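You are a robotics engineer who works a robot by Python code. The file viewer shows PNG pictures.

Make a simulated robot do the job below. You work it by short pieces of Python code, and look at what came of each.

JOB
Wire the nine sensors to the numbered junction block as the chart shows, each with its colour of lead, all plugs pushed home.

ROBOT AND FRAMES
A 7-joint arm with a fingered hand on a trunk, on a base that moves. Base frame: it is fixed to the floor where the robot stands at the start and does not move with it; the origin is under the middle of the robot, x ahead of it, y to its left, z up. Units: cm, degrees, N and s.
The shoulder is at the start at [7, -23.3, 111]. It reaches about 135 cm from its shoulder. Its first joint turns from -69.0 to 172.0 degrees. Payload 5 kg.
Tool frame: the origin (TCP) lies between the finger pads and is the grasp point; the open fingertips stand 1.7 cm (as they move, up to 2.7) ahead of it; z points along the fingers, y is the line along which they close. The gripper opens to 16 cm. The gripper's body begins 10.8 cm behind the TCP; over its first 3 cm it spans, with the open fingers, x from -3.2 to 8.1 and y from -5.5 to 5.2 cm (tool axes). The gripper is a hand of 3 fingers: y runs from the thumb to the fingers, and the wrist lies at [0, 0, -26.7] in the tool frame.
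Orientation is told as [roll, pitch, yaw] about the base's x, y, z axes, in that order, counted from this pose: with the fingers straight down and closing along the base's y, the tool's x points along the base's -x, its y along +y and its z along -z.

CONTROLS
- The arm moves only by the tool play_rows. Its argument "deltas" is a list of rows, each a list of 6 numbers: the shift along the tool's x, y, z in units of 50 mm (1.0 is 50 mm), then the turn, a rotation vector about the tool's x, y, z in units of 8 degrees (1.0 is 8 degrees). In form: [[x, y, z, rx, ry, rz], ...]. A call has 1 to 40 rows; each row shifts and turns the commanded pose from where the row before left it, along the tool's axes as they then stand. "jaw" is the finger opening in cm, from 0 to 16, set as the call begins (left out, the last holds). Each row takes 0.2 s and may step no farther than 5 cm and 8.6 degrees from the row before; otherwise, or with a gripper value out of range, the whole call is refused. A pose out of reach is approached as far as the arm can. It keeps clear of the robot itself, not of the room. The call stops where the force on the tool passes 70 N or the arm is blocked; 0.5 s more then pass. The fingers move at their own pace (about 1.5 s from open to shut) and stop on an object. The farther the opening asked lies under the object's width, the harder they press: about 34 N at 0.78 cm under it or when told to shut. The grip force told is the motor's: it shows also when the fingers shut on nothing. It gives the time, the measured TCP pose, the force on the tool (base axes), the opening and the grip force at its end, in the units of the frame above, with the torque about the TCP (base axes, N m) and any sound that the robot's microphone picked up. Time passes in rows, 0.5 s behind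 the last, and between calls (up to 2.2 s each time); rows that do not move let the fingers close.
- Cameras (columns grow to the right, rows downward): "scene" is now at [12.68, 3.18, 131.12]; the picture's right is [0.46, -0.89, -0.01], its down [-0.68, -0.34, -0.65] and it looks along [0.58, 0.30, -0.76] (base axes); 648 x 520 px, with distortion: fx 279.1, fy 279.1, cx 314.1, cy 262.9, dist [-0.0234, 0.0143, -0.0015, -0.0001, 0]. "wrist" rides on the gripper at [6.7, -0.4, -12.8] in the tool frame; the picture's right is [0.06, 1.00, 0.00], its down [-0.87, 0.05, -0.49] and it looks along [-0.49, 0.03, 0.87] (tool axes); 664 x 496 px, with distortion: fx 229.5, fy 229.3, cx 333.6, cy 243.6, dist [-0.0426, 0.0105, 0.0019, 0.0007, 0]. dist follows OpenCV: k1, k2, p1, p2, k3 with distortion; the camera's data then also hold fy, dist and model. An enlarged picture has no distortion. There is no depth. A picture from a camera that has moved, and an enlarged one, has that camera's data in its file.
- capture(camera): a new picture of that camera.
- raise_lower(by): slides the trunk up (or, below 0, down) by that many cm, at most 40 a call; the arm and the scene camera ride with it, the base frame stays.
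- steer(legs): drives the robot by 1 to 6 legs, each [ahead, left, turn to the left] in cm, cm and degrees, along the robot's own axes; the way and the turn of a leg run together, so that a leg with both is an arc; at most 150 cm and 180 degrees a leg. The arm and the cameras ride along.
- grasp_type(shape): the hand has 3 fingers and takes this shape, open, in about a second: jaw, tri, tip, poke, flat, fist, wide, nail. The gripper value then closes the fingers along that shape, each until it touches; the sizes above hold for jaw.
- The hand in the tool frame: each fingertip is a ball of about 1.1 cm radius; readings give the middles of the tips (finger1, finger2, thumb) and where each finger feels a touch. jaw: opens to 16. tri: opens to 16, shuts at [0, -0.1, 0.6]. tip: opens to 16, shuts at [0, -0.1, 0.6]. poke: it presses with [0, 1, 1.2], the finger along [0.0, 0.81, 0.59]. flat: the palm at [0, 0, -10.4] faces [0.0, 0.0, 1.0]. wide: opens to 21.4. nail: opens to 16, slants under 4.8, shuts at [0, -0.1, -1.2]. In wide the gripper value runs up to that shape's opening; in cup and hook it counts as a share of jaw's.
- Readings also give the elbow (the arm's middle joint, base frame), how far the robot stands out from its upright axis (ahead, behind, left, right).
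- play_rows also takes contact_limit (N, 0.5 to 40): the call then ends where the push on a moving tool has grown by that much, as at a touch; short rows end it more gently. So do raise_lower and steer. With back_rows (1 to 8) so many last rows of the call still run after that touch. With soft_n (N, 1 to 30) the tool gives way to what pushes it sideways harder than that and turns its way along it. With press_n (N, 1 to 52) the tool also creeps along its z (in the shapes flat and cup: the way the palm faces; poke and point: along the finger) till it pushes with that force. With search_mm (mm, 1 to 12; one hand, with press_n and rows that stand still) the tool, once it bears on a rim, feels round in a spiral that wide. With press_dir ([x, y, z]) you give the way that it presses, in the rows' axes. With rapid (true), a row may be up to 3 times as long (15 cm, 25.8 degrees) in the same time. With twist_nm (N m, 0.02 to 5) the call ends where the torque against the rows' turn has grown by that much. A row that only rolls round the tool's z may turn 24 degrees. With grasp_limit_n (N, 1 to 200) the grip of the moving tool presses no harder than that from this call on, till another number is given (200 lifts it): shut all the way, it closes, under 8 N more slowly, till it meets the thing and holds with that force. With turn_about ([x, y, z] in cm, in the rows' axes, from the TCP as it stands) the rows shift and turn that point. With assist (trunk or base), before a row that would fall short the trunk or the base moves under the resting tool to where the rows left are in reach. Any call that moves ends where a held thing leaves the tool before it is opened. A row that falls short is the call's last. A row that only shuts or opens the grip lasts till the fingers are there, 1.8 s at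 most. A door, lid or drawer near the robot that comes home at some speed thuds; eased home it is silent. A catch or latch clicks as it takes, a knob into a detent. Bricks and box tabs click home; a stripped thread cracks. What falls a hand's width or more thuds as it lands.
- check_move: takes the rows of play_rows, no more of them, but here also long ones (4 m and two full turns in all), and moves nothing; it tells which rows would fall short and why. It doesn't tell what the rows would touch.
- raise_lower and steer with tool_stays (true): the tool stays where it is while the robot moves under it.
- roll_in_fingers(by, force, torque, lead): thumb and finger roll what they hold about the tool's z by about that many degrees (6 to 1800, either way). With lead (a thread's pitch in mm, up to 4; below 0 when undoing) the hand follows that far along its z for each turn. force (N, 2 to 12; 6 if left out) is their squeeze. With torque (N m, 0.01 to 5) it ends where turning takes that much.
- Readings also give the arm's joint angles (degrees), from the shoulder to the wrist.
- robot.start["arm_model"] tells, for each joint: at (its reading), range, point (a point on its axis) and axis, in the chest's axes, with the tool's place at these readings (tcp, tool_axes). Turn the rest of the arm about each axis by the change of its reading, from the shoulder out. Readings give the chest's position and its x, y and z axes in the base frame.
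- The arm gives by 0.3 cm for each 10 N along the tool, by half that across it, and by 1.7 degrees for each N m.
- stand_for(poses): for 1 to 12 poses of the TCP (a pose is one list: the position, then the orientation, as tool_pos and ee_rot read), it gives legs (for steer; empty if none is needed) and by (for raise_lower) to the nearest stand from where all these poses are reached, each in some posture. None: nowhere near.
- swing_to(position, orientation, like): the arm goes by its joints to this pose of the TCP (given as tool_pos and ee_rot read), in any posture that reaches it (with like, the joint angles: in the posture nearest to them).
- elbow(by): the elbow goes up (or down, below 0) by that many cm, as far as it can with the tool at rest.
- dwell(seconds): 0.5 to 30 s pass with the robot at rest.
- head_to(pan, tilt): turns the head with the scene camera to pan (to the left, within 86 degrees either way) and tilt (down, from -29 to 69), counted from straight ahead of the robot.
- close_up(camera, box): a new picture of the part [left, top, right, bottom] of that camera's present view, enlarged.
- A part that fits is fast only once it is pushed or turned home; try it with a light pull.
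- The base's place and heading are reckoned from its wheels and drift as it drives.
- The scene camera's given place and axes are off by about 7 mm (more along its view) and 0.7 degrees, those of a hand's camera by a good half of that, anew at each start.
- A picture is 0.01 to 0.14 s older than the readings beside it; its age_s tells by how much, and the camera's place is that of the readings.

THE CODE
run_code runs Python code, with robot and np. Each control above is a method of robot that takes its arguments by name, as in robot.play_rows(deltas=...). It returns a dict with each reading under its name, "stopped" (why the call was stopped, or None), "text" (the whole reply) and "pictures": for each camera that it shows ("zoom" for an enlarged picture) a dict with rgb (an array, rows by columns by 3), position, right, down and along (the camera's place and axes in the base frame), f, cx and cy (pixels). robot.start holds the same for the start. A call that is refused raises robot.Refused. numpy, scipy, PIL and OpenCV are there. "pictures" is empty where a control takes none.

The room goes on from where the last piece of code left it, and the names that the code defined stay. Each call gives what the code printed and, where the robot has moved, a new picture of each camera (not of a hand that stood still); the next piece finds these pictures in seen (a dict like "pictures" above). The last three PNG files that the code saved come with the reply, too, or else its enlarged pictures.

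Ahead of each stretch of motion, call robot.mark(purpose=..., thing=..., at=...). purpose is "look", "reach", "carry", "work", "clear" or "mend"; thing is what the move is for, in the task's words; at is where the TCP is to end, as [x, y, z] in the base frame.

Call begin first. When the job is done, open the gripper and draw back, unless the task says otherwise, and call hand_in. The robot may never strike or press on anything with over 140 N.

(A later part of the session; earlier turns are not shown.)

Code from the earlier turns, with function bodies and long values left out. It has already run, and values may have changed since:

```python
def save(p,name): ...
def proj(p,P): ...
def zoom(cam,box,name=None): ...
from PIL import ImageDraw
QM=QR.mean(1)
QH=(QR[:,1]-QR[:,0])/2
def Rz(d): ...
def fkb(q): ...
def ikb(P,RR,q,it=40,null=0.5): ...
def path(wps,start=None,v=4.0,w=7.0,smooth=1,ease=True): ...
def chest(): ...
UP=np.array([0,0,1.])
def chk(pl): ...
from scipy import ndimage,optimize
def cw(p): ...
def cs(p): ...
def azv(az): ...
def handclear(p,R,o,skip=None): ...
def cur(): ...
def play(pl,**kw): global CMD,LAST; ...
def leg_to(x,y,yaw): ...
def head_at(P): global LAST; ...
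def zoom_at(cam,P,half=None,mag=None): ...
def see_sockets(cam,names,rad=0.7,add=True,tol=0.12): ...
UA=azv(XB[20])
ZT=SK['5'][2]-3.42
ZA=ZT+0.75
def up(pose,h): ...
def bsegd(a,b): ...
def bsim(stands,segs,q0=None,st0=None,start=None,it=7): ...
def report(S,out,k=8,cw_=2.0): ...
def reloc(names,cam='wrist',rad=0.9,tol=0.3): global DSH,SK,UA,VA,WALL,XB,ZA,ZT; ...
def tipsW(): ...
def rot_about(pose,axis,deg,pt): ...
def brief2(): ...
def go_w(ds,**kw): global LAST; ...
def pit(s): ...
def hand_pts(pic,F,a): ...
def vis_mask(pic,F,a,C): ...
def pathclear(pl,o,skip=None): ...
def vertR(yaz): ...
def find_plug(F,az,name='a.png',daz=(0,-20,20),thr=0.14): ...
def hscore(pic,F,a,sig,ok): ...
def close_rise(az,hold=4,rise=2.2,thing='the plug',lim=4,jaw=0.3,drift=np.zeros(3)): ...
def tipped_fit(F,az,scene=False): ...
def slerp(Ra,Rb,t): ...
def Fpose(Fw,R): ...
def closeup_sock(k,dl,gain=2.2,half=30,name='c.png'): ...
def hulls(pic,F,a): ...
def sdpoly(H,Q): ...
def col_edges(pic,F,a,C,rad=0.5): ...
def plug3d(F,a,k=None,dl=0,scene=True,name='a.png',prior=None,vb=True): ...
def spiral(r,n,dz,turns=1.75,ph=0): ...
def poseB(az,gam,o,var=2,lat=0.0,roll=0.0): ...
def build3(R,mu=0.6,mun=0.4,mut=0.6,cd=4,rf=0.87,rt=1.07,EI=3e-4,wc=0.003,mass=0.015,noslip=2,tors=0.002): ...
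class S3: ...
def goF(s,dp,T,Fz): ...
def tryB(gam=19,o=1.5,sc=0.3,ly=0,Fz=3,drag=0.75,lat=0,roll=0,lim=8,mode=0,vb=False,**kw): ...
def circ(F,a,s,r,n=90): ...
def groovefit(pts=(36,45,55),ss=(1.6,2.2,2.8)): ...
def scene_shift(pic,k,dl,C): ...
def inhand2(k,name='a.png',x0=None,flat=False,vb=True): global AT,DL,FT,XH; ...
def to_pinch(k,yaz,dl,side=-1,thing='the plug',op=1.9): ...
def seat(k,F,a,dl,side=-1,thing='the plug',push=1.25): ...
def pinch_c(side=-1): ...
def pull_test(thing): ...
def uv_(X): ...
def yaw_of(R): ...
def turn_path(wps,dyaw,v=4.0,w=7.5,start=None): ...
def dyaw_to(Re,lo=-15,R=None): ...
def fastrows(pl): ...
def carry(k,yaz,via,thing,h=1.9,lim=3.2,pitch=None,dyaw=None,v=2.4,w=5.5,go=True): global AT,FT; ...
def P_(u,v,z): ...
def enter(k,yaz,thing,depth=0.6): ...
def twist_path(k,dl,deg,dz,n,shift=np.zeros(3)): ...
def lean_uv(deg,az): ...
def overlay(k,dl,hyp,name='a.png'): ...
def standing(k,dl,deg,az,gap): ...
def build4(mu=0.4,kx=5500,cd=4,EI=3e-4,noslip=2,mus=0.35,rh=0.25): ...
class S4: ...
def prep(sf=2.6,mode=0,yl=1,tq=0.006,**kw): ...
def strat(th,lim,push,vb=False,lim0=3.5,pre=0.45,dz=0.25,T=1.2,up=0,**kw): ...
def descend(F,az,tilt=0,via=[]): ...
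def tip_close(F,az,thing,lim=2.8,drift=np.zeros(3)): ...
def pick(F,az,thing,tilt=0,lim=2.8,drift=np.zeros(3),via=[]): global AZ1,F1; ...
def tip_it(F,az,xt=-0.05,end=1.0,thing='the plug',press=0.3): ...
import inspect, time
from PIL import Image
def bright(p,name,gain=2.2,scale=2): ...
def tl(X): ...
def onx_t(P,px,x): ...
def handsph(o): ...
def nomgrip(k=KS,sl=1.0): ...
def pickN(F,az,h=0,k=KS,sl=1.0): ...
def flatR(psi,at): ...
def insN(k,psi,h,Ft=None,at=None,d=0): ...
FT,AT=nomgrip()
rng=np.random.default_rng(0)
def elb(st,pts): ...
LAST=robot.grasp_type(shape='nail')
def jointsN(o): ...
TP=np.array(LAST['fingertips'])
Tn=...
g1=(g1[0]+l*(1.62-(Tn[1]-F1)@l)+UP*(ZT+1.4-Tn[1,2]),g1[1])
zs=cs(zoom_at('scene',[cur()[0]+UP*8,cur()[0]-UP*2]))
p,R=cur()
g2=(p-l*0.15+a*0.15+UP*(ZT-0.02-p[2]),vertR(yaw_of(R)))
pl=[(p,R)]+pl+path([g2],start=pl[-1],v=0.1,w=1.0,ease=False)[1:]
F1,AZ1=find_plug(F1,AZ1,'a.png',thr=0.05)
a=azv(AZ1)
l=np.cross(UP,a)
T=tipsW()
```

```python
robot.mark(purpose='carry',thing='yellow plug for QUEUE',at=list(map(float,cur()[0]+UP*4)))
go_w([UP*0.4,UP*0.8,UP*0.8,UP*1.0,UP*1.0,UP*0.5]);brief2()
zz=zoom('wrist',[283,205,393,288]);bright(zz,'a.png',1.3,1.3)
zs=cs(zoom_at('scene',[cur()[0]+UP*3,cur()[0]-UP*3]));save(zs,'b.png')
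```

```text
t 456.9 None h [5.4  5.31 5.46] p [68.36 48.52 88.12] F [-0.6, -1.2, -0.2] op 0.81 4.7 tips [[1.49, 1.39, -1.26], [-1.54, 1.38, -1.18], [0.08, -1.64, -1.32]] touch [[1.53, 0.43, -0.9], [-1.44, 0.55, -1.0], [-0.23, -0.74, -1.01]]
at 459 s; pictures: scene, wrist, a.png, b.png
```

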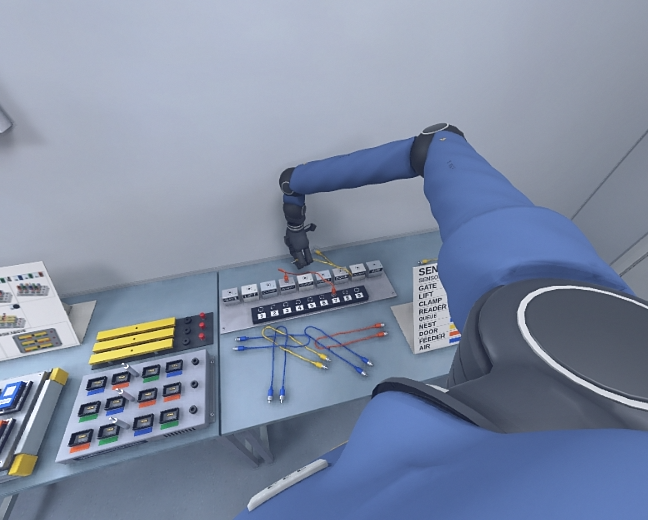

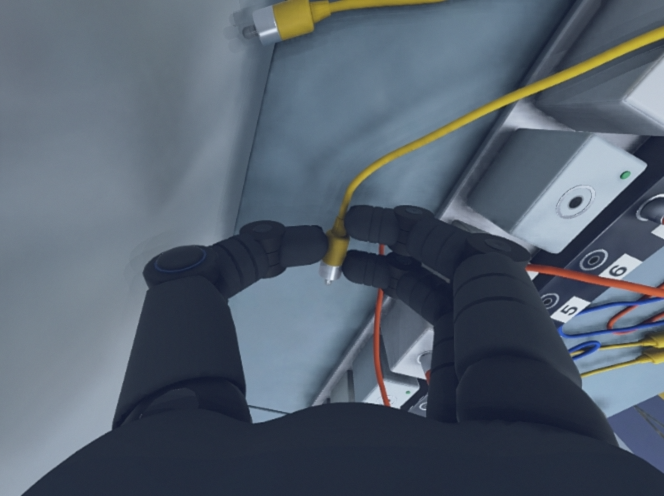

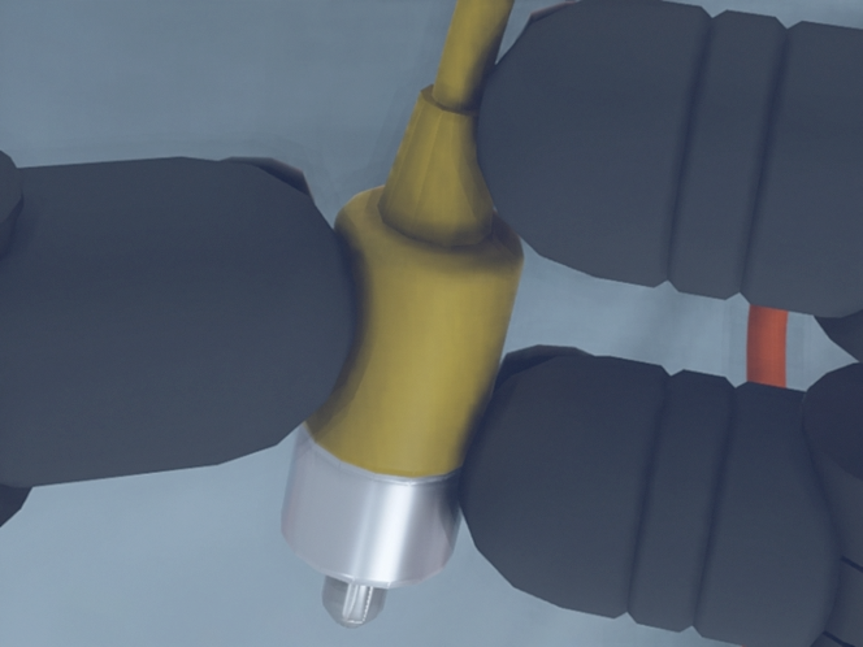

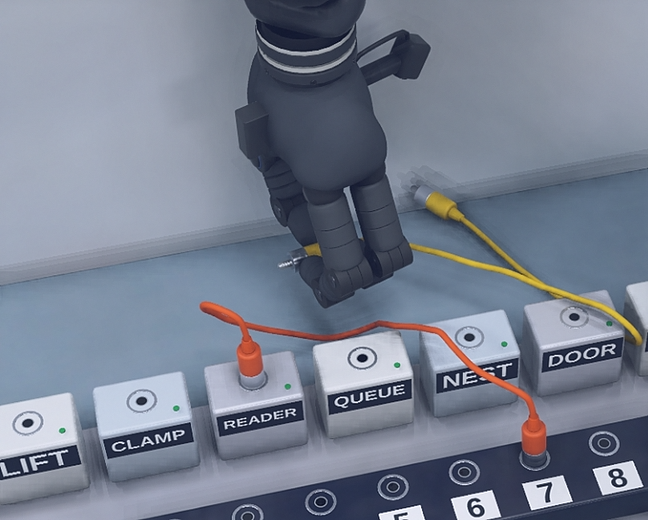

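```python
def capsN(p,R,T,o):
    C=[]
    for k,J in enumerate(jointsN(o)):
        J=J.copy();J[0]=T[k];J[0][0]=(1.5,-1.5,0)[k];rr=[1.03,1.15,1.4] if k<2 else [1.15,1.3,1.55]
        C+=[(p+R@J[i],p+R@J[i+1],rr[i]) for i in range(3)]
    return C
def strip(ims,name):
    O=Image.new('RGB',(sum(i.width for i in ims),max(i.height for i in ims)));x_=0
    for i in ims: O.paste(i,(x_,0));x_+=i.width
    O.save(name)
def show_plug(pc,F,a,C,crop=None,extra=[]):
    P=hand_pts(pc,F,a)[0][vis_mask(pc,F,a,C)];U=proj(pc,np.vstack([P,[F+a*0.95]]+[[e] for e in extra]));im=np.asarray(pc['rgb']).astype(float);I=Image.fromarray((255*(im/255)**(1/1.25)).astype(np.uint8))
    if crop:
        u,v=proj(pc,F-a*1.2)[0].astype(int);I=I.crop((u-crop,v-crop,u+crop,v+crop)).resize((496,496),Image.BICUBIC);U=(U-[u-crop,v-crop]+0.5)*248/crop-0.5
    D=ImageDraw.Draw(I)
    for k,(x_,y_) in enumerate(U): D.ellipse([x_-1.2,y_-1.2,x_+1.2,y_+1.2],fill=(255,0,255) if k<len(P) else (0,255,0) if k==len(P) else (255,0,0))
    return I
def unN(x):
    # s at finger2, side y, depth z (at x=0), skew, pitch
    e=np.array([1,np.tan(np.radians(x[3])),np.tan(np.radians(x[4]))]);e/=np.linalg.norm(e);c=np.array([0,x[1],x[2]])
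    return c+e*((np.array([-1.5,1.4,-1.2])-c)@e-x[0]),-e
def inhandN(name='a.png',scene=True,x0=None,k=None,shift=None):
    global FT,AT,XN
    p,R=cur();T=np.array(LAST['fingertips']);C=capsN(p,R,T,max(LAST['opening'],0.8))
    pts=[p+R@np.array(v) for v in ([-4.6,0,-0.8],[2.5,0,-0.8])]
    pics=[cw(zoom_at('wrist',pts,mag=6))]+([cs(zoom_at('scene',pts))] if scene else [])
    def world(x,i):
        Ft,at=unN(x);return p+R@Ft+(x[5]*np.array(pics[1]['right'])+x[6]*np.array(pics[1]['down']) if i else 0),R@at
    s0=np.zeros(2) if shift is None else np.array(shift)
    def pri(x): return 0.6*(x[2]+0.78)**2+0.0004*x[4]**2+(0.1 if shift is None else 1.0)*((x[5:]-s0)**2).sum()
    sc=np.array([1,1,1,16,16,1,1.])
    def opt(x,sig):
        ok=[vis_mask(pc,*world(x,i),C) for i,pc in enumerate(pics)]
        f=lambda y:-sum(hscore(pc,*world(x+y*sc,i),sig,ok[i]) for i,pc in enumerate(pics))+pri(x+y*sc)
        so=optimize.minimize(f,np.zeros(7),method='Nelder-Mead',options=dict(initial_simplex=np.vstack([np.zeros(7),np.eye(7)*sig*1.2]),xatol=3e-3,fatol=1e-4,maxfev=400));return x+so.x*sc,-so.fun
    x=np.r_[[1.1,0,-0.78,8,0] if x0 is None else x0[:5],s0].astype(float)
    for sig in (0.15,0.08,0.04,0.03): x,s_=opt(x,sig)
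    FT,AT=unN(x);XN=x
    print('in hand: s2 %.2f y %.2f z %.2f skew %.1f pitch %.1f shift %s score %.2f | tip'%(*x[:5],np.round(x[5:],2),s_),FT+AT*0.95)
    strip([show_plug(pc,*world(x,i),C,crop=70 if i else None) for i,pc in enumerate(pics)],name)
inhandN()
def sweep(pose,st=None,n=300):
    if st is None: cp,ca=chest()
    else: ca=Rz(st[2]);cp=np.array([st[0],st[1],110.9+st[3]])+ca@[0.8,-0.8,0]
    p,R=pose;q=QM+QH*rng.uniform(-0.9,0.9,(n,7))
    q,e,pts=ikb(np.tile(ca.T@(p-cp),(n,1)),np.tile(ca.T@R,(n,1,1)),q,it=30,null=0.0);ok=e<0.3;q=q[ok];pts=pts[ok]@ca.T+cp
    m=(QH-np.abs(q-QM)).min(1);cl=np.min([bsegd(pts[:,1],pts[:,3])-1.5,bsegd(pts[:,3],pts[:,4]),bsegd(pts[:,4],pts[:,5])],0)
    w=pts[:,4]-pts[:,1];w/=np.linalg.norm(w,axis=1)[:,None];r=np.cross(w,UP);r/=np.linalg.norm(r,axis=1)[:,None];u=np.cross(r,w);e_=pts[:,3]-pts[:,1]
    sw=np.degrees(np.arctan2((e_*r).sum(1),(e_*u).sum(1)))%360;return sw,m,cl,q,pts
p,R=cur();H=insN('QUEUE',3,2.0)
W=[(p+UP*6,R),(P_(4,1,99),slerp(R,H[1],0.45)),(H[0]+UP*3,H[1]),H];pl=path(W,v=3,w=7);print(len(pl),pathclear(pl,0.9));chk(pl)
for i in range(0,len(pl),3):
    sw,m,cl,q,pts=sweep(pl[i]);out=[]
    for b in range(0,210,20):
        s_=(sw>=b)&(sw<b+20)&(q[:,1]<100)
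        out.append('%3d/%2d'%(m[s_].max(),cl[s_].min()) if s_.any() else '   -  ')
    print(i,' '.join(out))
```

```text
in hand: s2 1.10 y 0.01 z -0.76 skew 7.4 pitch 1.2 shift [0.02 0.  ] score 0.43 | tip [-3.34 -0.42 -0.82]
22 {'table': 4.42, 'wall': -1.04, 'sens': 2.21, 'block': 2.89, 'chart': 22.25, 'plugs': 1.38}
would fall short: row 13, 14, 15, 16, 17, 18, 19, 20 (row 13: joint 3, 5 at its end (1 is at the shoulder); short by 0.3 cm and 3.0 degrees; another posture of the arm reaches the last pose; with assist the robot looks for a place from which the rows are in reach)
fingertips at the last pose, as now bent (base frame): [[57.4, 45.6, 96.2], [57.5, 45.2, 93.2], [56.8, 48.4, 94.3]]
0    -      -    21/35  26/28  10/19   0/17    -     1/16   5/18   3/25   0/29
3    -      -    14/40  23/32  10/23    -      -      -     0/22   0/26    -  
6    -      -    14/40  19/32   2/26    -     3/ 8   7/11   4/18   4/26    -  
9    -      -    13/39  11/32   3/10  14/ 9  15/11  14/15  13/19   0/26   1/39
12    -      -     2/36  11/13  23/12  23/11  20/11    -    11/23  16/34   7/36
15    -      -     7/24  18/18  15/13   1/15   9/16  27/22  26/29  22/34   7/34
18    -      -     4/23   0/19   2/13  19/16  30/18  30/24  28/29  18/29   6/29
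21    -      -      -      -     9/11  25/14  36/18  36/22  29/25  17/26   4/26
at 461 s; pictures: scene, wrist, a.png
```

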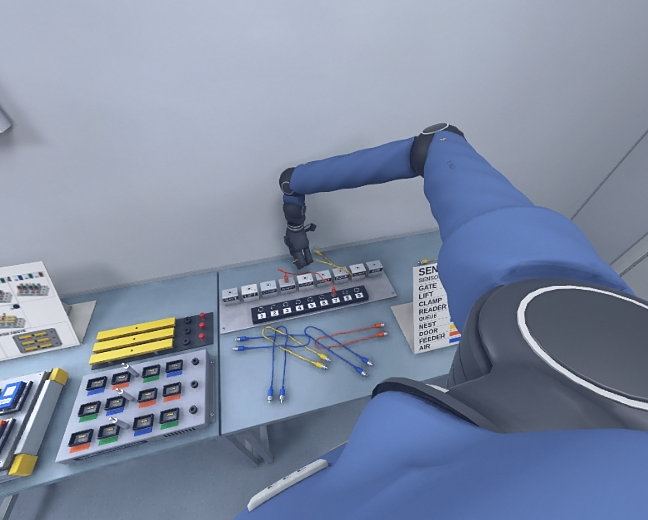

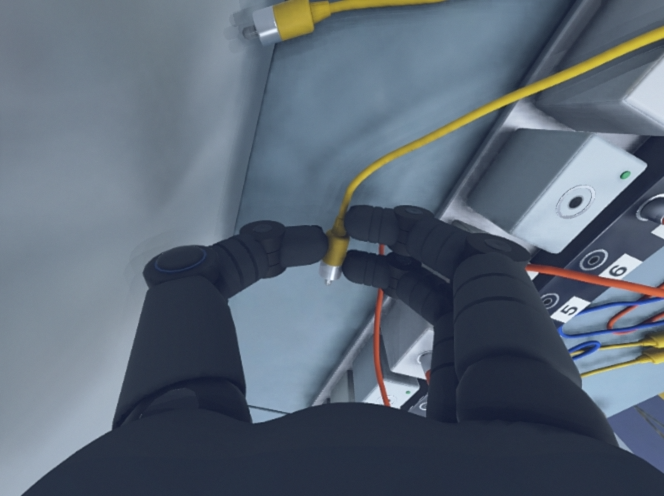

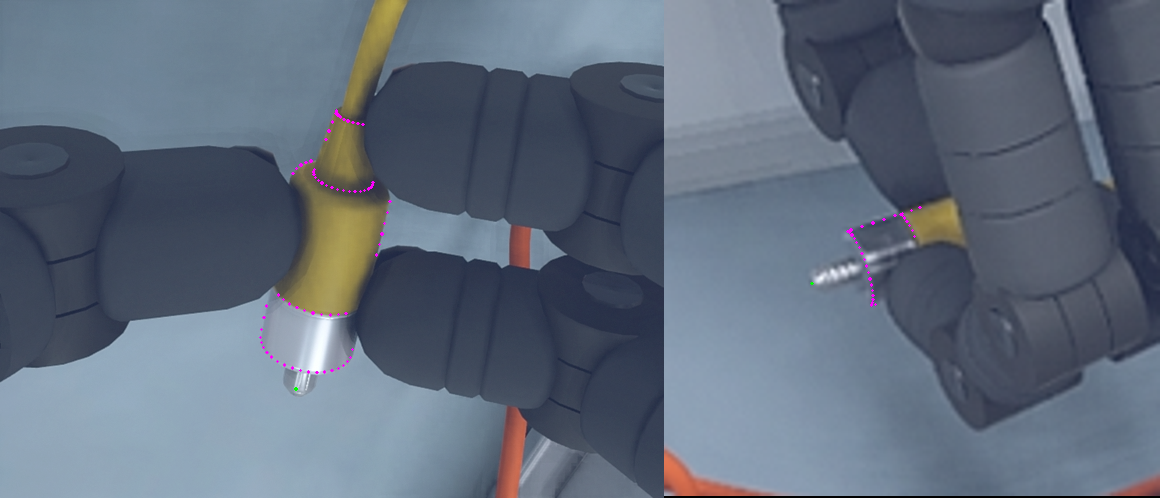

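```python
def flatpath(start,H,lift=6,over=4,frac=0.5):
    p,R=start;Fm=(p+H[0])/2;Fm[2]=max(p[2]+lift,H[0][2]+over)+2
    return [(p+UP*lift,R),(Fm,slerp(R,H[1],frac)),(H[0]+UP*over,H[1]),H]
HQ=insN('QUEUE',3,2.0);gB=pickN(P_(15,-10,ZA),25);H2=insN('2',-10,2.0)
def back(H,G,lift=6):
    b=(H[0]-H[1][:,2]*3+UP*4,H[1]);Fm=(b[0]+G[0])/2;Fm[2]=max(b[0][2],G[0][2]+lift)+3
    return [b,(Fm,slerp(H[1],G[1],0.5)),up(G,lift),G]
print(yaw_of(gB[1])%360,yaw_of(cur()[1])%360)
segs=[flatpath(cur(),HQ),back(HQ,gB),flatpath(gB,H2,lift=10)]
S=[(x,y,yaw,h) for x in (-18,-24,-32,-40) for y in (50,62,74,86,98) for yaw in (-30,-15,0,15,30,45,60) for h in (30,44)]
t0=time.time();out=bsim(S,segs);print(time.time()-t0);report(S,out,14)
print();report(S,out[:2],10)
```

```text
123.00000000000001 205.31781633966344
6.5535688400268555
[-24  50   0  44] margin [18, -3, -2, -1] chart [30.7, 25.3, 15.5, 16.3] wall 4.1
[-32  50  15  30] margin [13, 0, 0, -3] chart [27.5, 23.2, 12.0, 11.1] wall 4.1
[-32  50  30  44] margin [18, -1, 0, -4] chart [31.0, 25.8, 15.5, 15.7] wall 4.1
[-18  62 -15  30] margin [14, -5, -2, -3] chart [27.7, 23.3, 13.8, 11.9] wall 4.1
[-18  50 -15  44] margin [13, -6, -4, -1] chart [30.3, 25.2, 15.5, 16.3] wall 4.1
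[-24  50  15  44] margin [18, -6, -1, -6] chart [31.0, 22.4, 12.7, 12.4] wall 4.1
[-18  62   0  44] margin [18, -4, -4, -7] chart [31.0, 24.7, 15.8, 14.7] wall 4.1
[-24  50 -15  30] margin [10, -8, -6, -1] chart [27.3, 28.4, 13.8, 13.8] wall 4.1
[-32  50  45  44] margin [18, -1, -3, -8] chart [31.0, 26.2, 14.8, 15.0] wall 4.1
[-24  62   0  30] margin [14, -9, -1, -4] chart [28.0, 23.0, 13.9, 12.1] wall 4.1
[-40  86  30  44] margin [18, -7, -9, -4] chart [31.0, 20.7, 20.7, 29.5] wall 4.1
[-32  98  30  44] margin [18, -8, -9, -6] chart [31.0, 22.3, 22.5, 37.4] wall 3.9
[-32  50  15  44] margin [18, -10, -2, 0] chart [31.0, 27.8, 17.3, 17.7] wall 4.1
[-24  62  15  30] margin [14, -3, -3, -10] chart [27.7, 21.6, 10.3, 8.3] wall 4.1

[-32  50  15  30] margin [13, 0] chart [27.5, 23.2] wall 5.9
[-32  50  45  44] margin [18, -1] chart [31.0, 26.2] wall 5.9
[-32  50  30  44] margin [18, -1] chart [31.0, 25.8] wall 5.9
[-40  98  30  44] margin [18, -2] chart [31.0, 22.2] wall 5.9
[-24  62  15  30] margin [14, -3] chart [27.7, 21.6] wall 5.9
[-24  50   0  44] margin [18, -3] chart [30.7, 25.3] wall 5.9
[-18  62   0  44] margin [18, -4] chart [31.0, 24.7] wall 5.9
[-18  62 -15  30] margin [14, -5] chart [27.7, 23.3] wall 5.9
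[-40  98  15  44] margin [-6, -6] chart [31.0, 22.5] wall 5.9
[-18  50 -15  44] margin [13, -6] chart [30.3, 25.2] wall 5.9
at 461 s; pictures: none, as the robot has not moved
```

```python
def solve(pose,q0,st=None,null=0.0,it=30):
    if st is None: cp,ca=chest()
    else: ca=Rz(st[2]);cp=np.array([st[0],st[1],110.9+st[3]])+ca@[0.8,-0.8,0]
    q,e,pts=ikb((ca.T@(pose[0]-cp))[None],(ca.T@pose[1])[None],np.array(q0,float)[None],it=it,null=null);return q[0],e[0]
def jpath(q0,q1,st=None,n=21):
    if st is None: cp,ca=chest()
    else: ca=Rz(st[2]);cp=np.array([st[0],st[1],110.9+st[3]])+ca@[0.8,-0.8,0]
    Q=np.linspace(q0,q1,n);p,R,pts,_=fkb(Q);p=p@ca.T+cp;R=ca@R;pts=pts@ca.T+cp
    cl=np.min([bsegd(pts[:,1],pts[:,3])-1.5,bsegd(pts[:,3],pts[:,4]),bsegd(pts[:,4],pts[:,5])],0)
    return p,R,cl
p,R=cur();st0=(p+UP*7-UA*2,R);q0,e=solve(st0,LAST['joint angles']);print(q0.round(0),e)
Hh=insN('QUEUE',3,7.0);sw,m,cl,q,pts=sweep(Hh,n=600)
for b in range(80,190,15):
    s_=np.where((sw>=b)&(sw<b+15)&(q[:,1]<100)&(q[:,6]>-30))[0]
    if not len(s_): continue
    i=s_[m[s_].argmax()];P,RR,c=jpath(q0,q[i]);print(b,int(m[i]),q[i].round(0),'chart %.0f'%c.min(),[np.r_[uv_(x),x[2]].round(0).tolist() for x in P[4:-1:4]])
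```

```text
[  83.   54. -103.   88.  -71.   -4.  -51.] 4.936281167417884e-14
80 5 [  9.  51. -63. 111.  78. -26. 109.] chart 8 [[7.0, 18.0, 88.0], [5.0, 29.0, 89.0], [5.0, 30.0, 94.0], [5.0, 19.0, 99.0]]
95 19 [ -5.  43. -41. 112.  64. -19. 105.] chart 8 [[4.0, 21.0, 88.0], [1.0, 34.0, 90.0], [1.0, 35.0, 96.0], [4.0, 23.0, 100.0]]
110 31 [-12.  35. -26. 113.  53. -15. 101.] chart 8 [[3.0, 24.0, 89.0], [-2.0, 39.0, 92.0], [-1.0, 40.0, 98.0], [3.0, 26.0, 101.0]]
125 31 [-13.  34. -25. 113.  51. -15. 101.] chart 8 [[2.0, 24.0, 89.0], [-3.0, 39.0, 92.0], [-2.0, 41.0, 99.0], [3.0, 27.0, 102.0]]
140 30 [-17.  23. -12. 114.  38. -11.  96.] chart 7 [[0.0, 27.0, 90.0], [-6.0, 45.0, 95.0], [-5.0, 47.0, 103.0], [2.0, 31.0, 105.0]]
155 29 [-18.  13.  -3. 114.  26.  -9.  91.] chart 8 [[-1.0, 30.0, 91.0], [-9.0, 49.0, 98.0], [-7.0, 52.0, 108.0], [2.0, 34.0, 108.0]]
170 25 [-17.   3.   7. 114.  14.  -7.  86.] chart 11 [[-2.0, 33.0, 92.0], [-12.0, 54.0, 102.0], [-9.0, 56.0, 114.0], [2.0, 37.0, 113.0]]
185 15 [-15.  -8.  18. 115.   0.  -7.  80.] chart 14 [[-3.0, 36.0, 95.0], [-14.0, 58.0, 107.0], [-9.0, 59.0, 121.0], [4.0, 38.0, 119.0]]
at 461 s; pictures: none, as the robot has not moved
```

```python
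robot.mark(purpose='look',thing='the floor to the left, before stepping there',at=list(map(float,cur()[0])))
LAST=robot.head_to(pan=72,tilt=60);brief2()
pc=cs(robot.capture(camera='scene')['pictures']['scene']);th=np.linspace(0,2*np.pi,40)
I=Image.fromarray(np.asarray(pc['rgb'])).resize((1296,1040),Image.LANCZOS);D=ImageDraw.Draw(I)
for c,colr in (((-38,85),(0,255,0)),((-57,82),(255,0,0))):
    P=np.c_[c[0]+30*np.cos(th),c[1]+30*np.sin(th),0*th]
    for u,v in proj(pc,P)*2: D.ellipse([u-2,v-2,u+2,v+2],fill=colr)
I.save('a.png')
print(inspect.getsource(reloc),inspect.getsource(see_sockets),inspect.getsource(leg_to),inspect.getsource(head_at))
```

```text
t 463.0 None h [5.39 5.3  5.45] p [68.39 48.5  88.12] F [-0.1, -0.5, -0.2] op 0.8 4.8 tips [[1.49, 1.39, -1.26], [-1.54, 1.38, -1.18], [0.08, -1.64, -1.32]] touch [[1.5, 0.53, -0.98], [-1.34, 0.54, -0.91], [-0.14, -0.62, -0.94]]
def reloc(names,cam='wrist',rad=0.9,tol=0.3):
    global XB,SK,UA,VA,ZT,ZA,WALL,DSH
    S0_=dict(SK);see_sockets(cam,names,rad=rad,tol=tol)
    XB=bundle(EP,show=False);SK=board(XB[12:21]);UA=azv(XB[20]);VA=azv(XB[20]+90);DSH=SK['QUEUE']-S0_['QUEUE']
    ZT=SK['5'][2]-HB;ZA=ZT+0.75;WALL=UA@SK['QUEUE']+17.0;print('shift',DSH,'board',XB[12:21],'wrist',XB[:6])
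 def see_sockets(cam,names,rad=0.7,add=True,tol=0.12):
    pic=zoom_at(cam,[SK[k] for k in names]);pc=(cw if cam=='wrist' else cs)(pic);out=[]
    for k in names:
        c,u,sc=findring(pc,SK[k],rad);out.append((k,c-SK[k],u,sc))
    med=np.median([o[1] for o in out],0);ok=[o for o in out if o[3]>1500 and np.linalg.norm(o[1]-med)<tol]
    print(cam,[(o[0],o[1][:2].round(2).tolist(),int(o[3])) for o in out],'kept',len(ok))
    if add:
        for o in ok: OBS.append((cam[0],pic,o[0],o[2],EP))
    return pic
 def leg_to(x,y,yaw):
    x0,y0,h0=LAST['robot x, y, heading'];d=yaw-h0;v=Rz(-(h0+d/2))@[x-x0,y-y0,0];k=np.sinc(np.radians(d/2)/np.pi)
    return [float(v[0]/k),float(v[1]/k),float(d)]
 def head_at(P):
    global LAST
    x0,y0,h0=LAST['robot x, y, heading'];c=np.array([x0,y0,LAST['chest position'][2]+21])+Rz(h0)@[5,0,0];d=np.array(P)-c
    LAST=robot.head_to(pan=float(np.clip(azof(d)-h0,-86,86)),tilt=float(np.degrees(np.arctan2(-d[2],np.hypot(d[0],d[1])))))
at 464 s; pictures: scene, wrist, a.png
```

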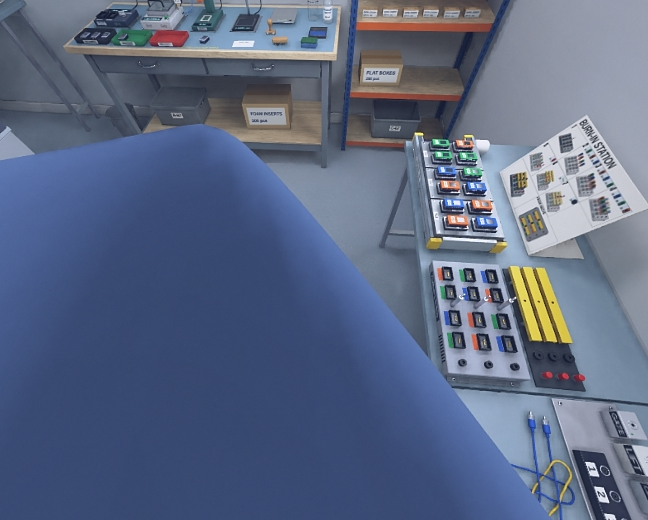

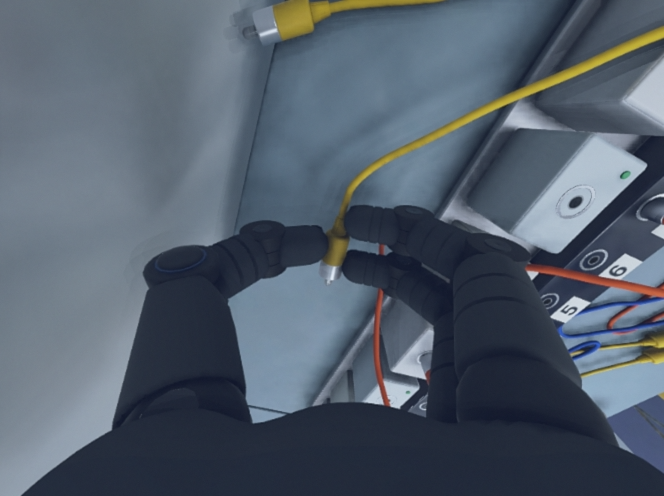

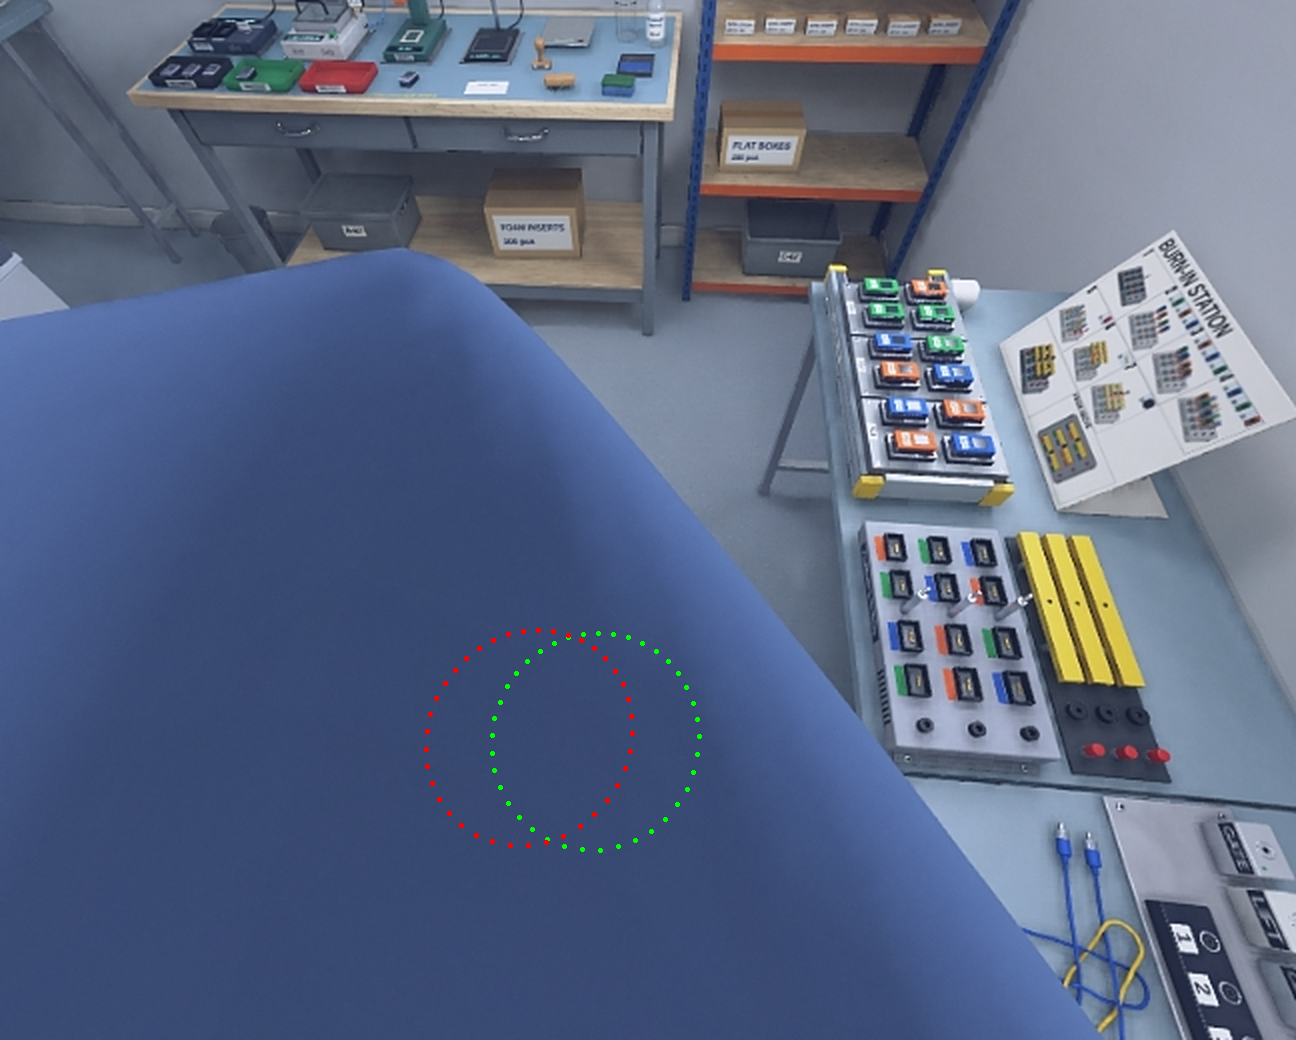

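```python
p,R=cur();Hq=insN('QUEUE',3,2.0);mid=(P_(4,0,99),slerp(R,Hq[1],0.3))
pl=path([(p+UP*6-UA*0.8,R),mid],v=2.5,w=6);print(pathclear(pl,0.9));c=chk(pl)
assert 'every row' in c['text']
robot.mark(purpose='carry',thing='yellow plug to QUEUE',at=list(map(float,mid[0])))
play(pl);brief2()
LAST=robot.steer(legs=[leg_to(-38,84,30)],tool_stays=True);brief2();print(LAST['robot x, y, heading'],LAST['joint angles'],LAST['elbow'])
```

```text
{'table': 4.42, 'wall': -1.04, 'sens': 2.61, 'block': 11.43, 'chart': 30.15, 'plugs': 6.35}
every row is in reach
fingertips at the last pose, as now bent (base frame): [[61.1, 45.6, 100.6], [59.2, 47.5, 99.2], [62.1, 48.8, 100.6]]
t 469.0 stop None pos [61.84 47.39 99.15] err [0.11 0.04 0.15] ang 0.6 F [1.0, -0.1, 0.1] open 0.57 grip 4.6 q [93.3, 50.9, -118.5, 111.3, -76.3, -34.8, -42.8] elb [47.04, 15.7, 150.49]
    torque: [0.01, 0.0, -0.03] | fingertips: [[1.53, 1.17, -1.28], [-1.54, 1.38, -1.18], [-0.03, -1.44, -1.26]] | touch: [-, [-1.09, 0.66, -0.42], [-0.66, -0.74, -0.18]] | joints allow a turn about the tool's z of: [210.0, -130.0]
t 469.0 None h [16.73 15.23 16.53] p [61.84 47.38 99.16] F [1.0, -0.1, 0.1] op 0.57 4.6 tips [[1.53, 1.17, -1.28], [-1.54, 1.38, -1.18], [-0.03, -1.44, -1.26]] touch [None, [-1.09, 0.66, -0.42], [-0.66, -0.74, -0.18]]
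t 477.1 None h [16.8  15.07 16.58] p [61.35 47.24 99.14] F [0.3, 0.0, -0.2] op 0.39 4.8 tips [[1.51, 0.97, -1.34], [-1.58, 1.39, -1.04], [-0.01, -1.58, -1.29]] touch [None, [-1.05, 0.65, -0.43], [-0.68, -0.86, -0.22]]
[-38.31, 84.37, 30.2] [97.0, 81.5, -120.7, 96.8, -53.1, -28.6, -93.8] [17.24, 25.84, 149.39]
at 477 s; pictures: scene, wrist
```

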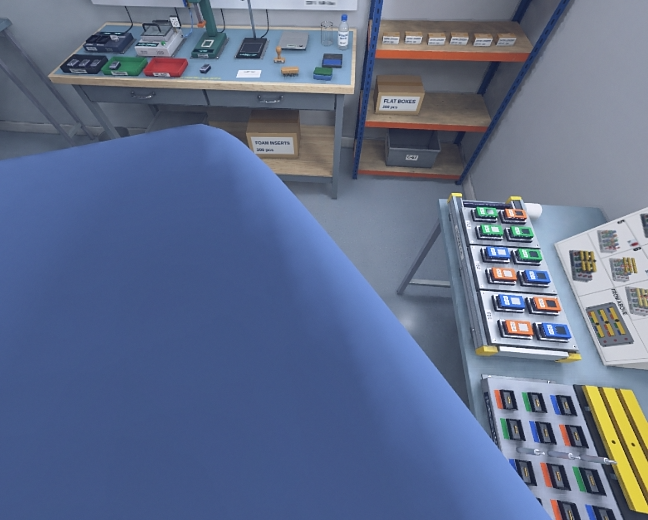

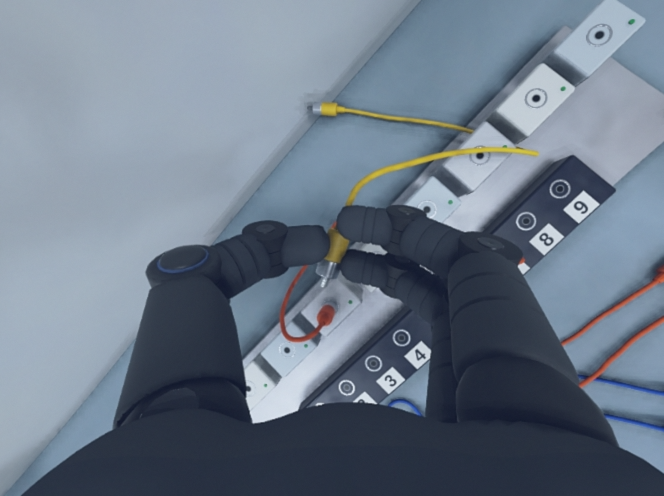

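```python
robot.mark(purpose='look',thing='the sensors and the held plug',at=list(map(float,cur()[0])))
head_at([50,42,88]);brief2()
zz=zoom('wrist',[283,205,393,288]);bright(zz,'b.png',1.3,1.3)
zs=cs(zoom_at('scene',[cur()[0]+UP*3,cur()[0]-UP*3]));bright(zs,'c.png',1.3,1.5)
inhandN(x0=[1.1,0,-0.3,15,-10])
```

```text
t 479.6 None h [16.82 15.09 16.6 ] p [61.34 47.23 99.16] F [0.4, 0.0, -0.2] op 0.39 4.5 tips [[1.51, 0.97, -1.34], [-1.58, 1.39, -1.04], [-0.01, -1.58, -1.29]] touch [None, [-1.02, 0.59, -0.43], [-0.7, -0.75, -0.13]]
in hand: s2 1.06 y 0.07 z -0.71 skew 14.7 pitch 2.5 shift [-0.13  0.24] score 0.27 | tip [-3.04 -0.73 -0.84]
at 480 s; pictures: scene, wrist, b.png, c.png, a.png
```

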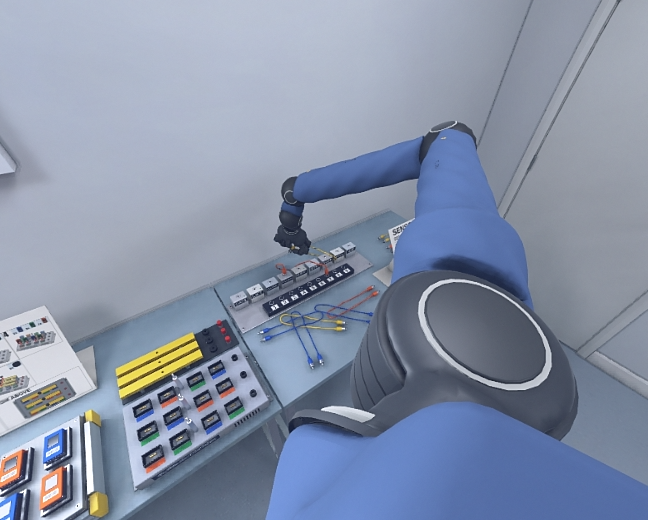

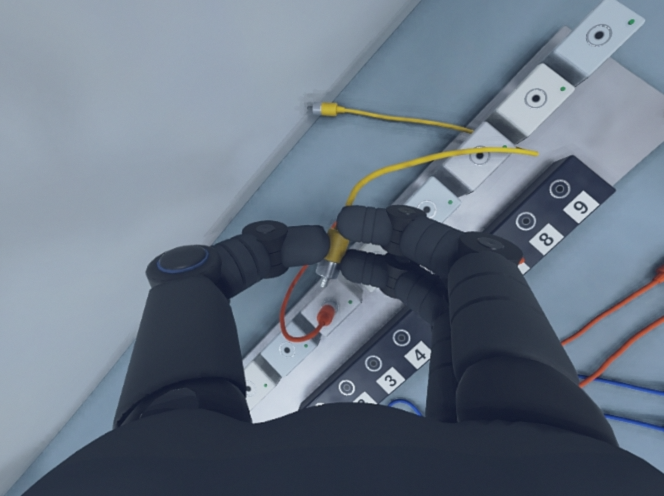

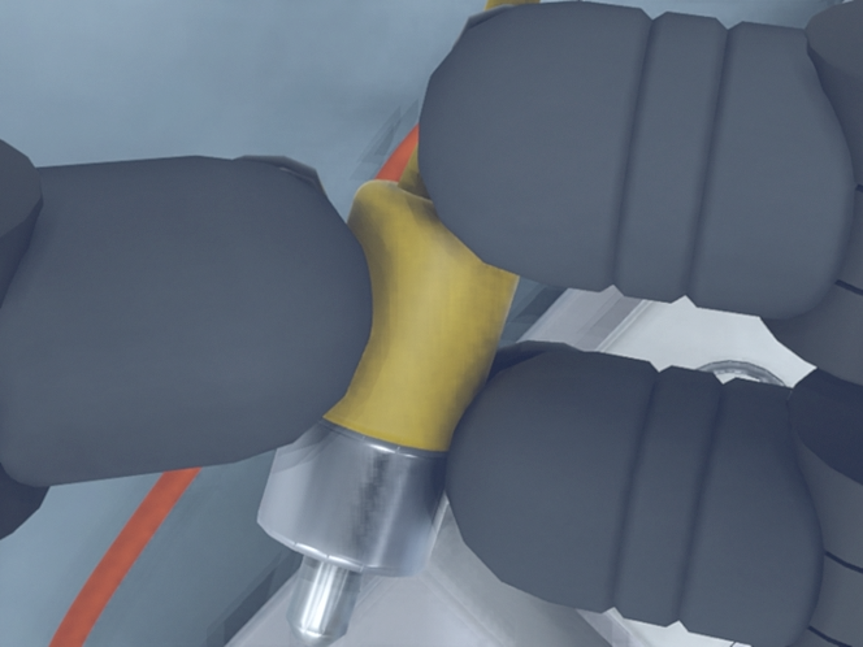

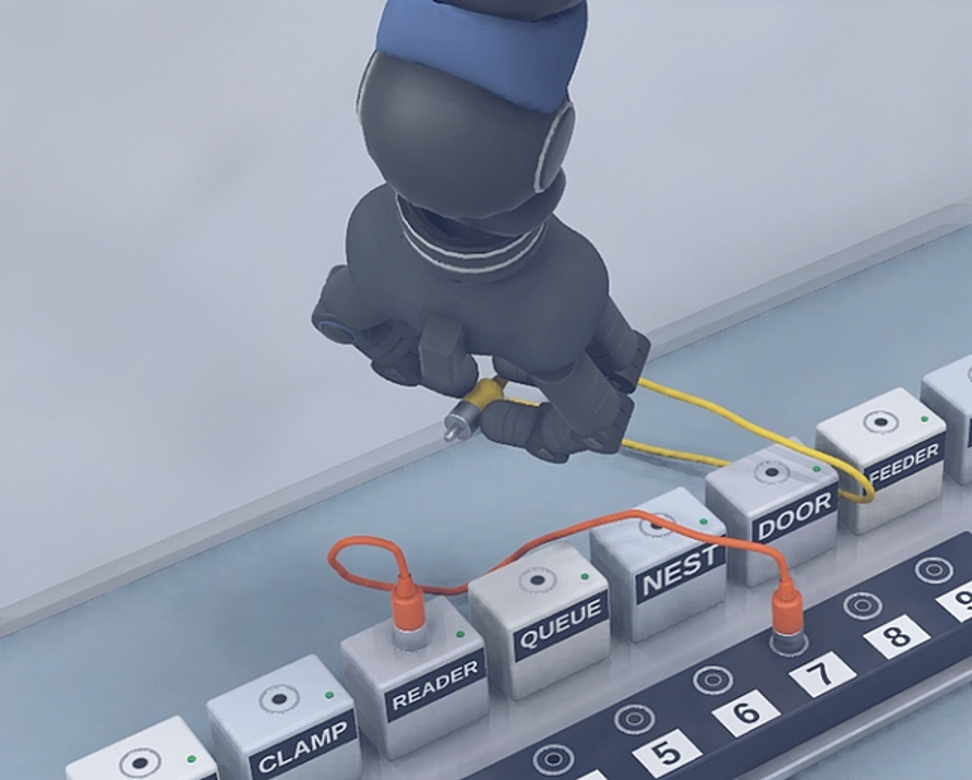

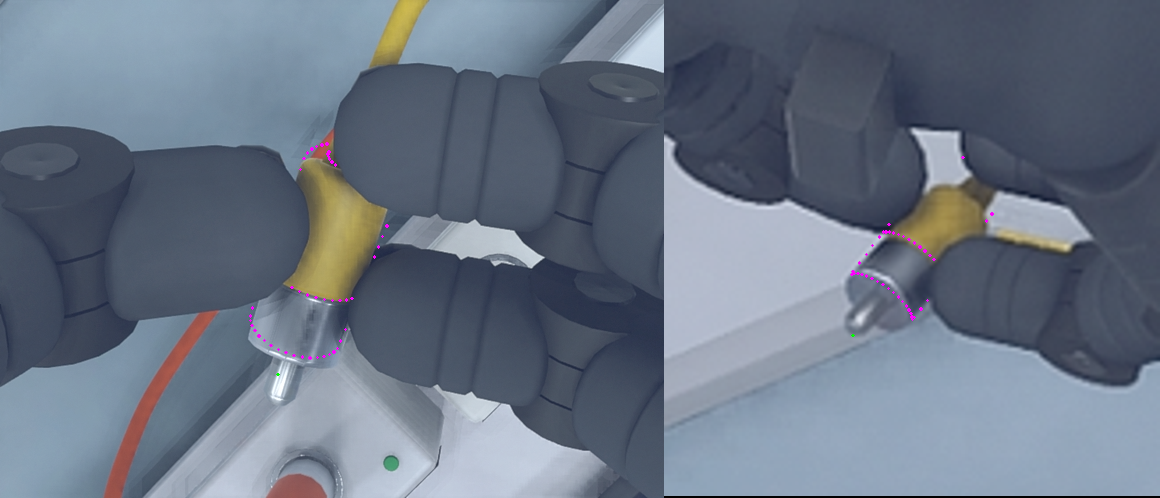

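```python
EP=5
try: reloc(['CLAMP','LIFT','GATE','FEEDER','AIR','9','8','3','4','1','2'],cam='wrist',rad=0.9,tol=0.3)
except Exception as e: print(e)
see_sockets('scene',['GATE','LIFT','CLAMP','QUEUE','FEEDER','AIR','1','2','3','4','5','6','8','9'],rad=0.9,tol=0.3);reloc(['FEEDER','AIR','9','8'],rad=0.3)
def table(pose,st=None,lab=''):
    sw,m,cl,q,pts=sweep(pose,st);out=[]
    for b in range(20,230,20):
        s_=(sw>=b)&(sw<b+20)
        if s_.any(): i=np.where(s_)[0][m[s_].argmax()];out.append('%d:%d/%d/z%d'%(b,m[i],cl[i],pts[i,3,2]))
    print(lab,' '.join(out))
table(cur(),lab='now');gA=pickN(P_(11,1,ZA),135,k=2,sl=0.45);table(gA,lab='down');table(up(gA,7),lab='lifted');table(insN('QUEUE',3,2,*nomgrip(2,0.45)),lab='flat')
print(yaw_of(cur()[1])%360,handclear(*gA,2.2))
```

```text
wrist [('CLAMP', [-0.06, -0.04], 2726), ('LIFT', [-0.1, -0.08], 1660), ('GATE', [0.98, -0.98], 3), ('FEEDER', [-0.1, -0.2], 7145), ('AIR', [-0.1, -0.24], 5092), ('9', [-0.14, -0.18], 5968), ('8', [-0.13, -0.16], 6864), ('3', [-0.1, -0.06], 5115), ('4', [-0.11, -0.08], 6142), ('1', [0.73, -0.27], 1579), ('2', [-0.09, -0.04], 5038)] kept 9
shift [-0.06 -0.09 -0.  ] board [57.71 46.76 90.01  7.   49.46 45.77 87.39  4.5   6.96] wrist [-0.25 -0.05 -0.26 -0.29  0.29  0.36]
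scene [('GATE', [-0.05, 0.11], 5291), ('LIFT', [-0.04, 0.11], 7069), ('CLAMP', [-0.04, 0.11], 4092), ('QUEUE', [-0.03, 0.11], 2905), ('FEEDER', [-0.02, 0.1], 4994), ('AIR', [-0.02, 0.1], 3637), ('1', [-0.04, 0.1], 5953), ('2', [-0.04, 0.11], 4879), ('3', [-0.03, 0.1], 3955), ('4', [-0.03, 0.1], 4129), ('5', [-0.03, 0.1], 3696), ('6', [-0.03, 0.11], 4096), ('8', [-0.02, 0.1], 3513), ('9', [-0.02, 0.1], 4127)] kept 14
wrist [('FEEDER', [-0.03, -0.1], 11003), ('AIR', [-0.04, -0.12], 7618), ('9', [-0.06, -0.1], 12968), ('8', [-0.06, -0.08], 14839)] kept 4
shift [-0.03  0.01 -0.  ] board [57.68 46.78 90.01  7.   49.44 45.79 87.4   4.5   6.91] wrist [-0.24 -0.02 -0.27 -0.29  0.29  0.39]
now 20:15/38/z164 40:15/38/z162 60:30/37/z148 80:25/36/z143 100:14/31/z132 120:1/29/z119 140:7/38/z102 160:23/37/z99 180:7/32/z100 200:0/38/z112 220:10/38/z120
down 20:8/40/z143 40:26/38/z139 60:22/38/z137 80:14/36/z134 100:8/34/z130 120:6/31/z125 140:6/30/z125 160:24/42/z113 180:25/42/z115 200:9/42/z121 220:6/42/z125
lifted 20:0/43/z149 40:24/41/z145 60:21/40/z143 80:9/37/z138 100:3/35/z134 160:13/42/z116 180:13/35/z111
flat 20:7/23/z130 40:12/24/z127 60:22/25/z120 80:35/26/z111 100:43/27/z105 120:44/27/z103 140:43/26/z98 160:33/26/z95 180:24/26/z94 200:22/26/z95 220:13/27/z99
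227.5911168408937 {'table': 0.03, 'wall': -1.4, 'sens': 2.83, 'block': 11.67, 'chart': 37.64, 'plugs': 9.87}
at 480 s; pictures: 2540_zoom.png, 2542_zoom.png, 2544_zoom.png
```

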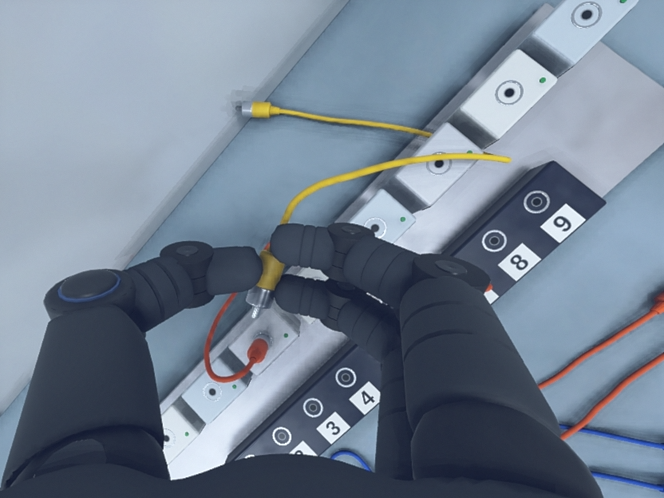

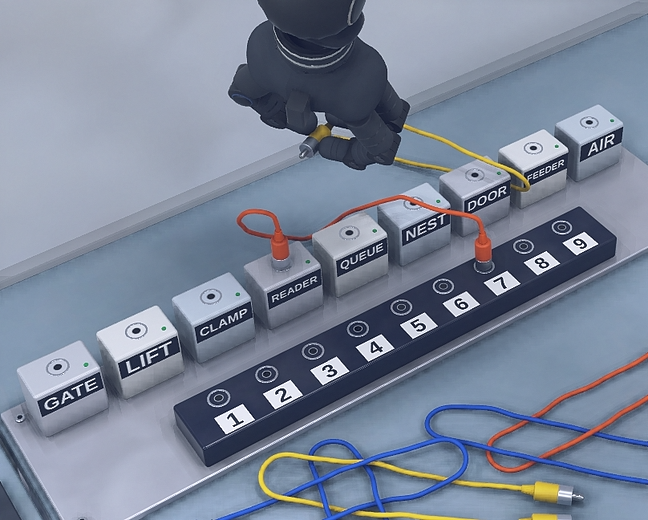

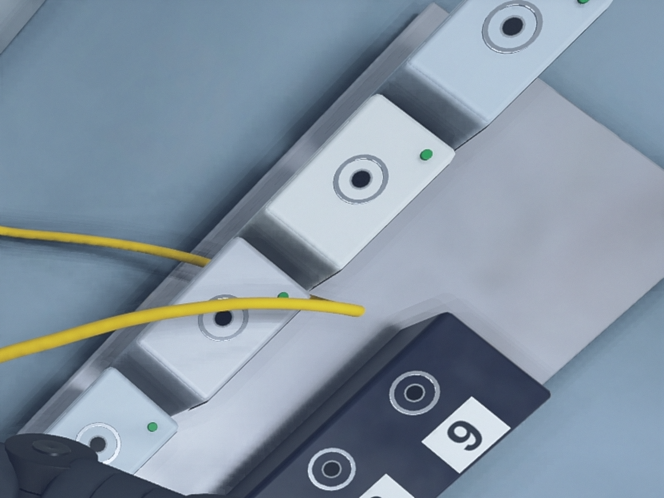

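```python
gA=pickN(P_(10.6,2.0,ZA),132,k=5,sl=0.9);print(handclear(*gA,2.2))
pl=path([up(gA,7),up(gA,2.0)],v=2.5,w=6);pl+=path([up(gA,0.55)],start=pl[-1],v=0.5,ease=False)[1:];print(pathclear(pl,0.9));c=chk(pl);assert 'every row' in c['text']
robot.mark(purpose='mend',thing='yellow plug: lay it down to grip it anew',at=list(map(float,gA[0])))
play(pl);brief2()
zz=zoom('wrist',[283,205,393,288]);bright(zz,'b.png',1.3,1.0)
```

```text
{'table': 0.03, 'wall': -1.16, 'sens': 2.55, 'block': 11.44, 'chart': 37.91, 'plugs': 9.21}
{'table': 0.67, 'wall': -1.02, 'sens': 2.91, 'block': 11.61, 'chart': 29.83, 'plugs': 7.06}
every row is in reach
fingertips at the last pose, as now bent (base frame): [[70.0, 46.9, 85.7], [67.4, 48.5, 85.5], [70.6, 49.7, 85.7]]
t 482.1 stop None pos [69.74 48.44 84.62] err [0.23 0.05 0.24] ang 0.3 F [-1.8, -0.8, 4.2] open 0.39 grip 4.3 q [79.6, 56.1, -120.4, 46.8, -55.6, 20.2, -108.1] elb [30.35, 45.62, 141.65]
    torque: [0.02, -0.01, 0.02] | fingertips: [[1.49, 0.96, -1.42], [-1.53, 1.32, -1.23], [-0.01, -1.58, -1.29]] | touch: [[0.92, 0.32, -0.46], [-1.02, 0.46, -0.4], [-0.59, -0.63, -0.46]] | joints allow a turn about the tool's z of: [310.0, -80.0]
t 482.1 None h [2.05 1.85 1.91] p [69.74 48.44 84.62] F [-1.8, -0.8, 4.2] op 0.39 4.3 tips [[1.49, 0.96, -1.42], [-1.53, 1.32, -1.23], [-0.01, -1.58, -1.29]] touch [[0.92, 0.32, -0.46], [-1.02, 0.46, -0.4], [-0.59, -0.63, -0.46]]
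at 482 s; pictures: scene, wrist, b.png
```

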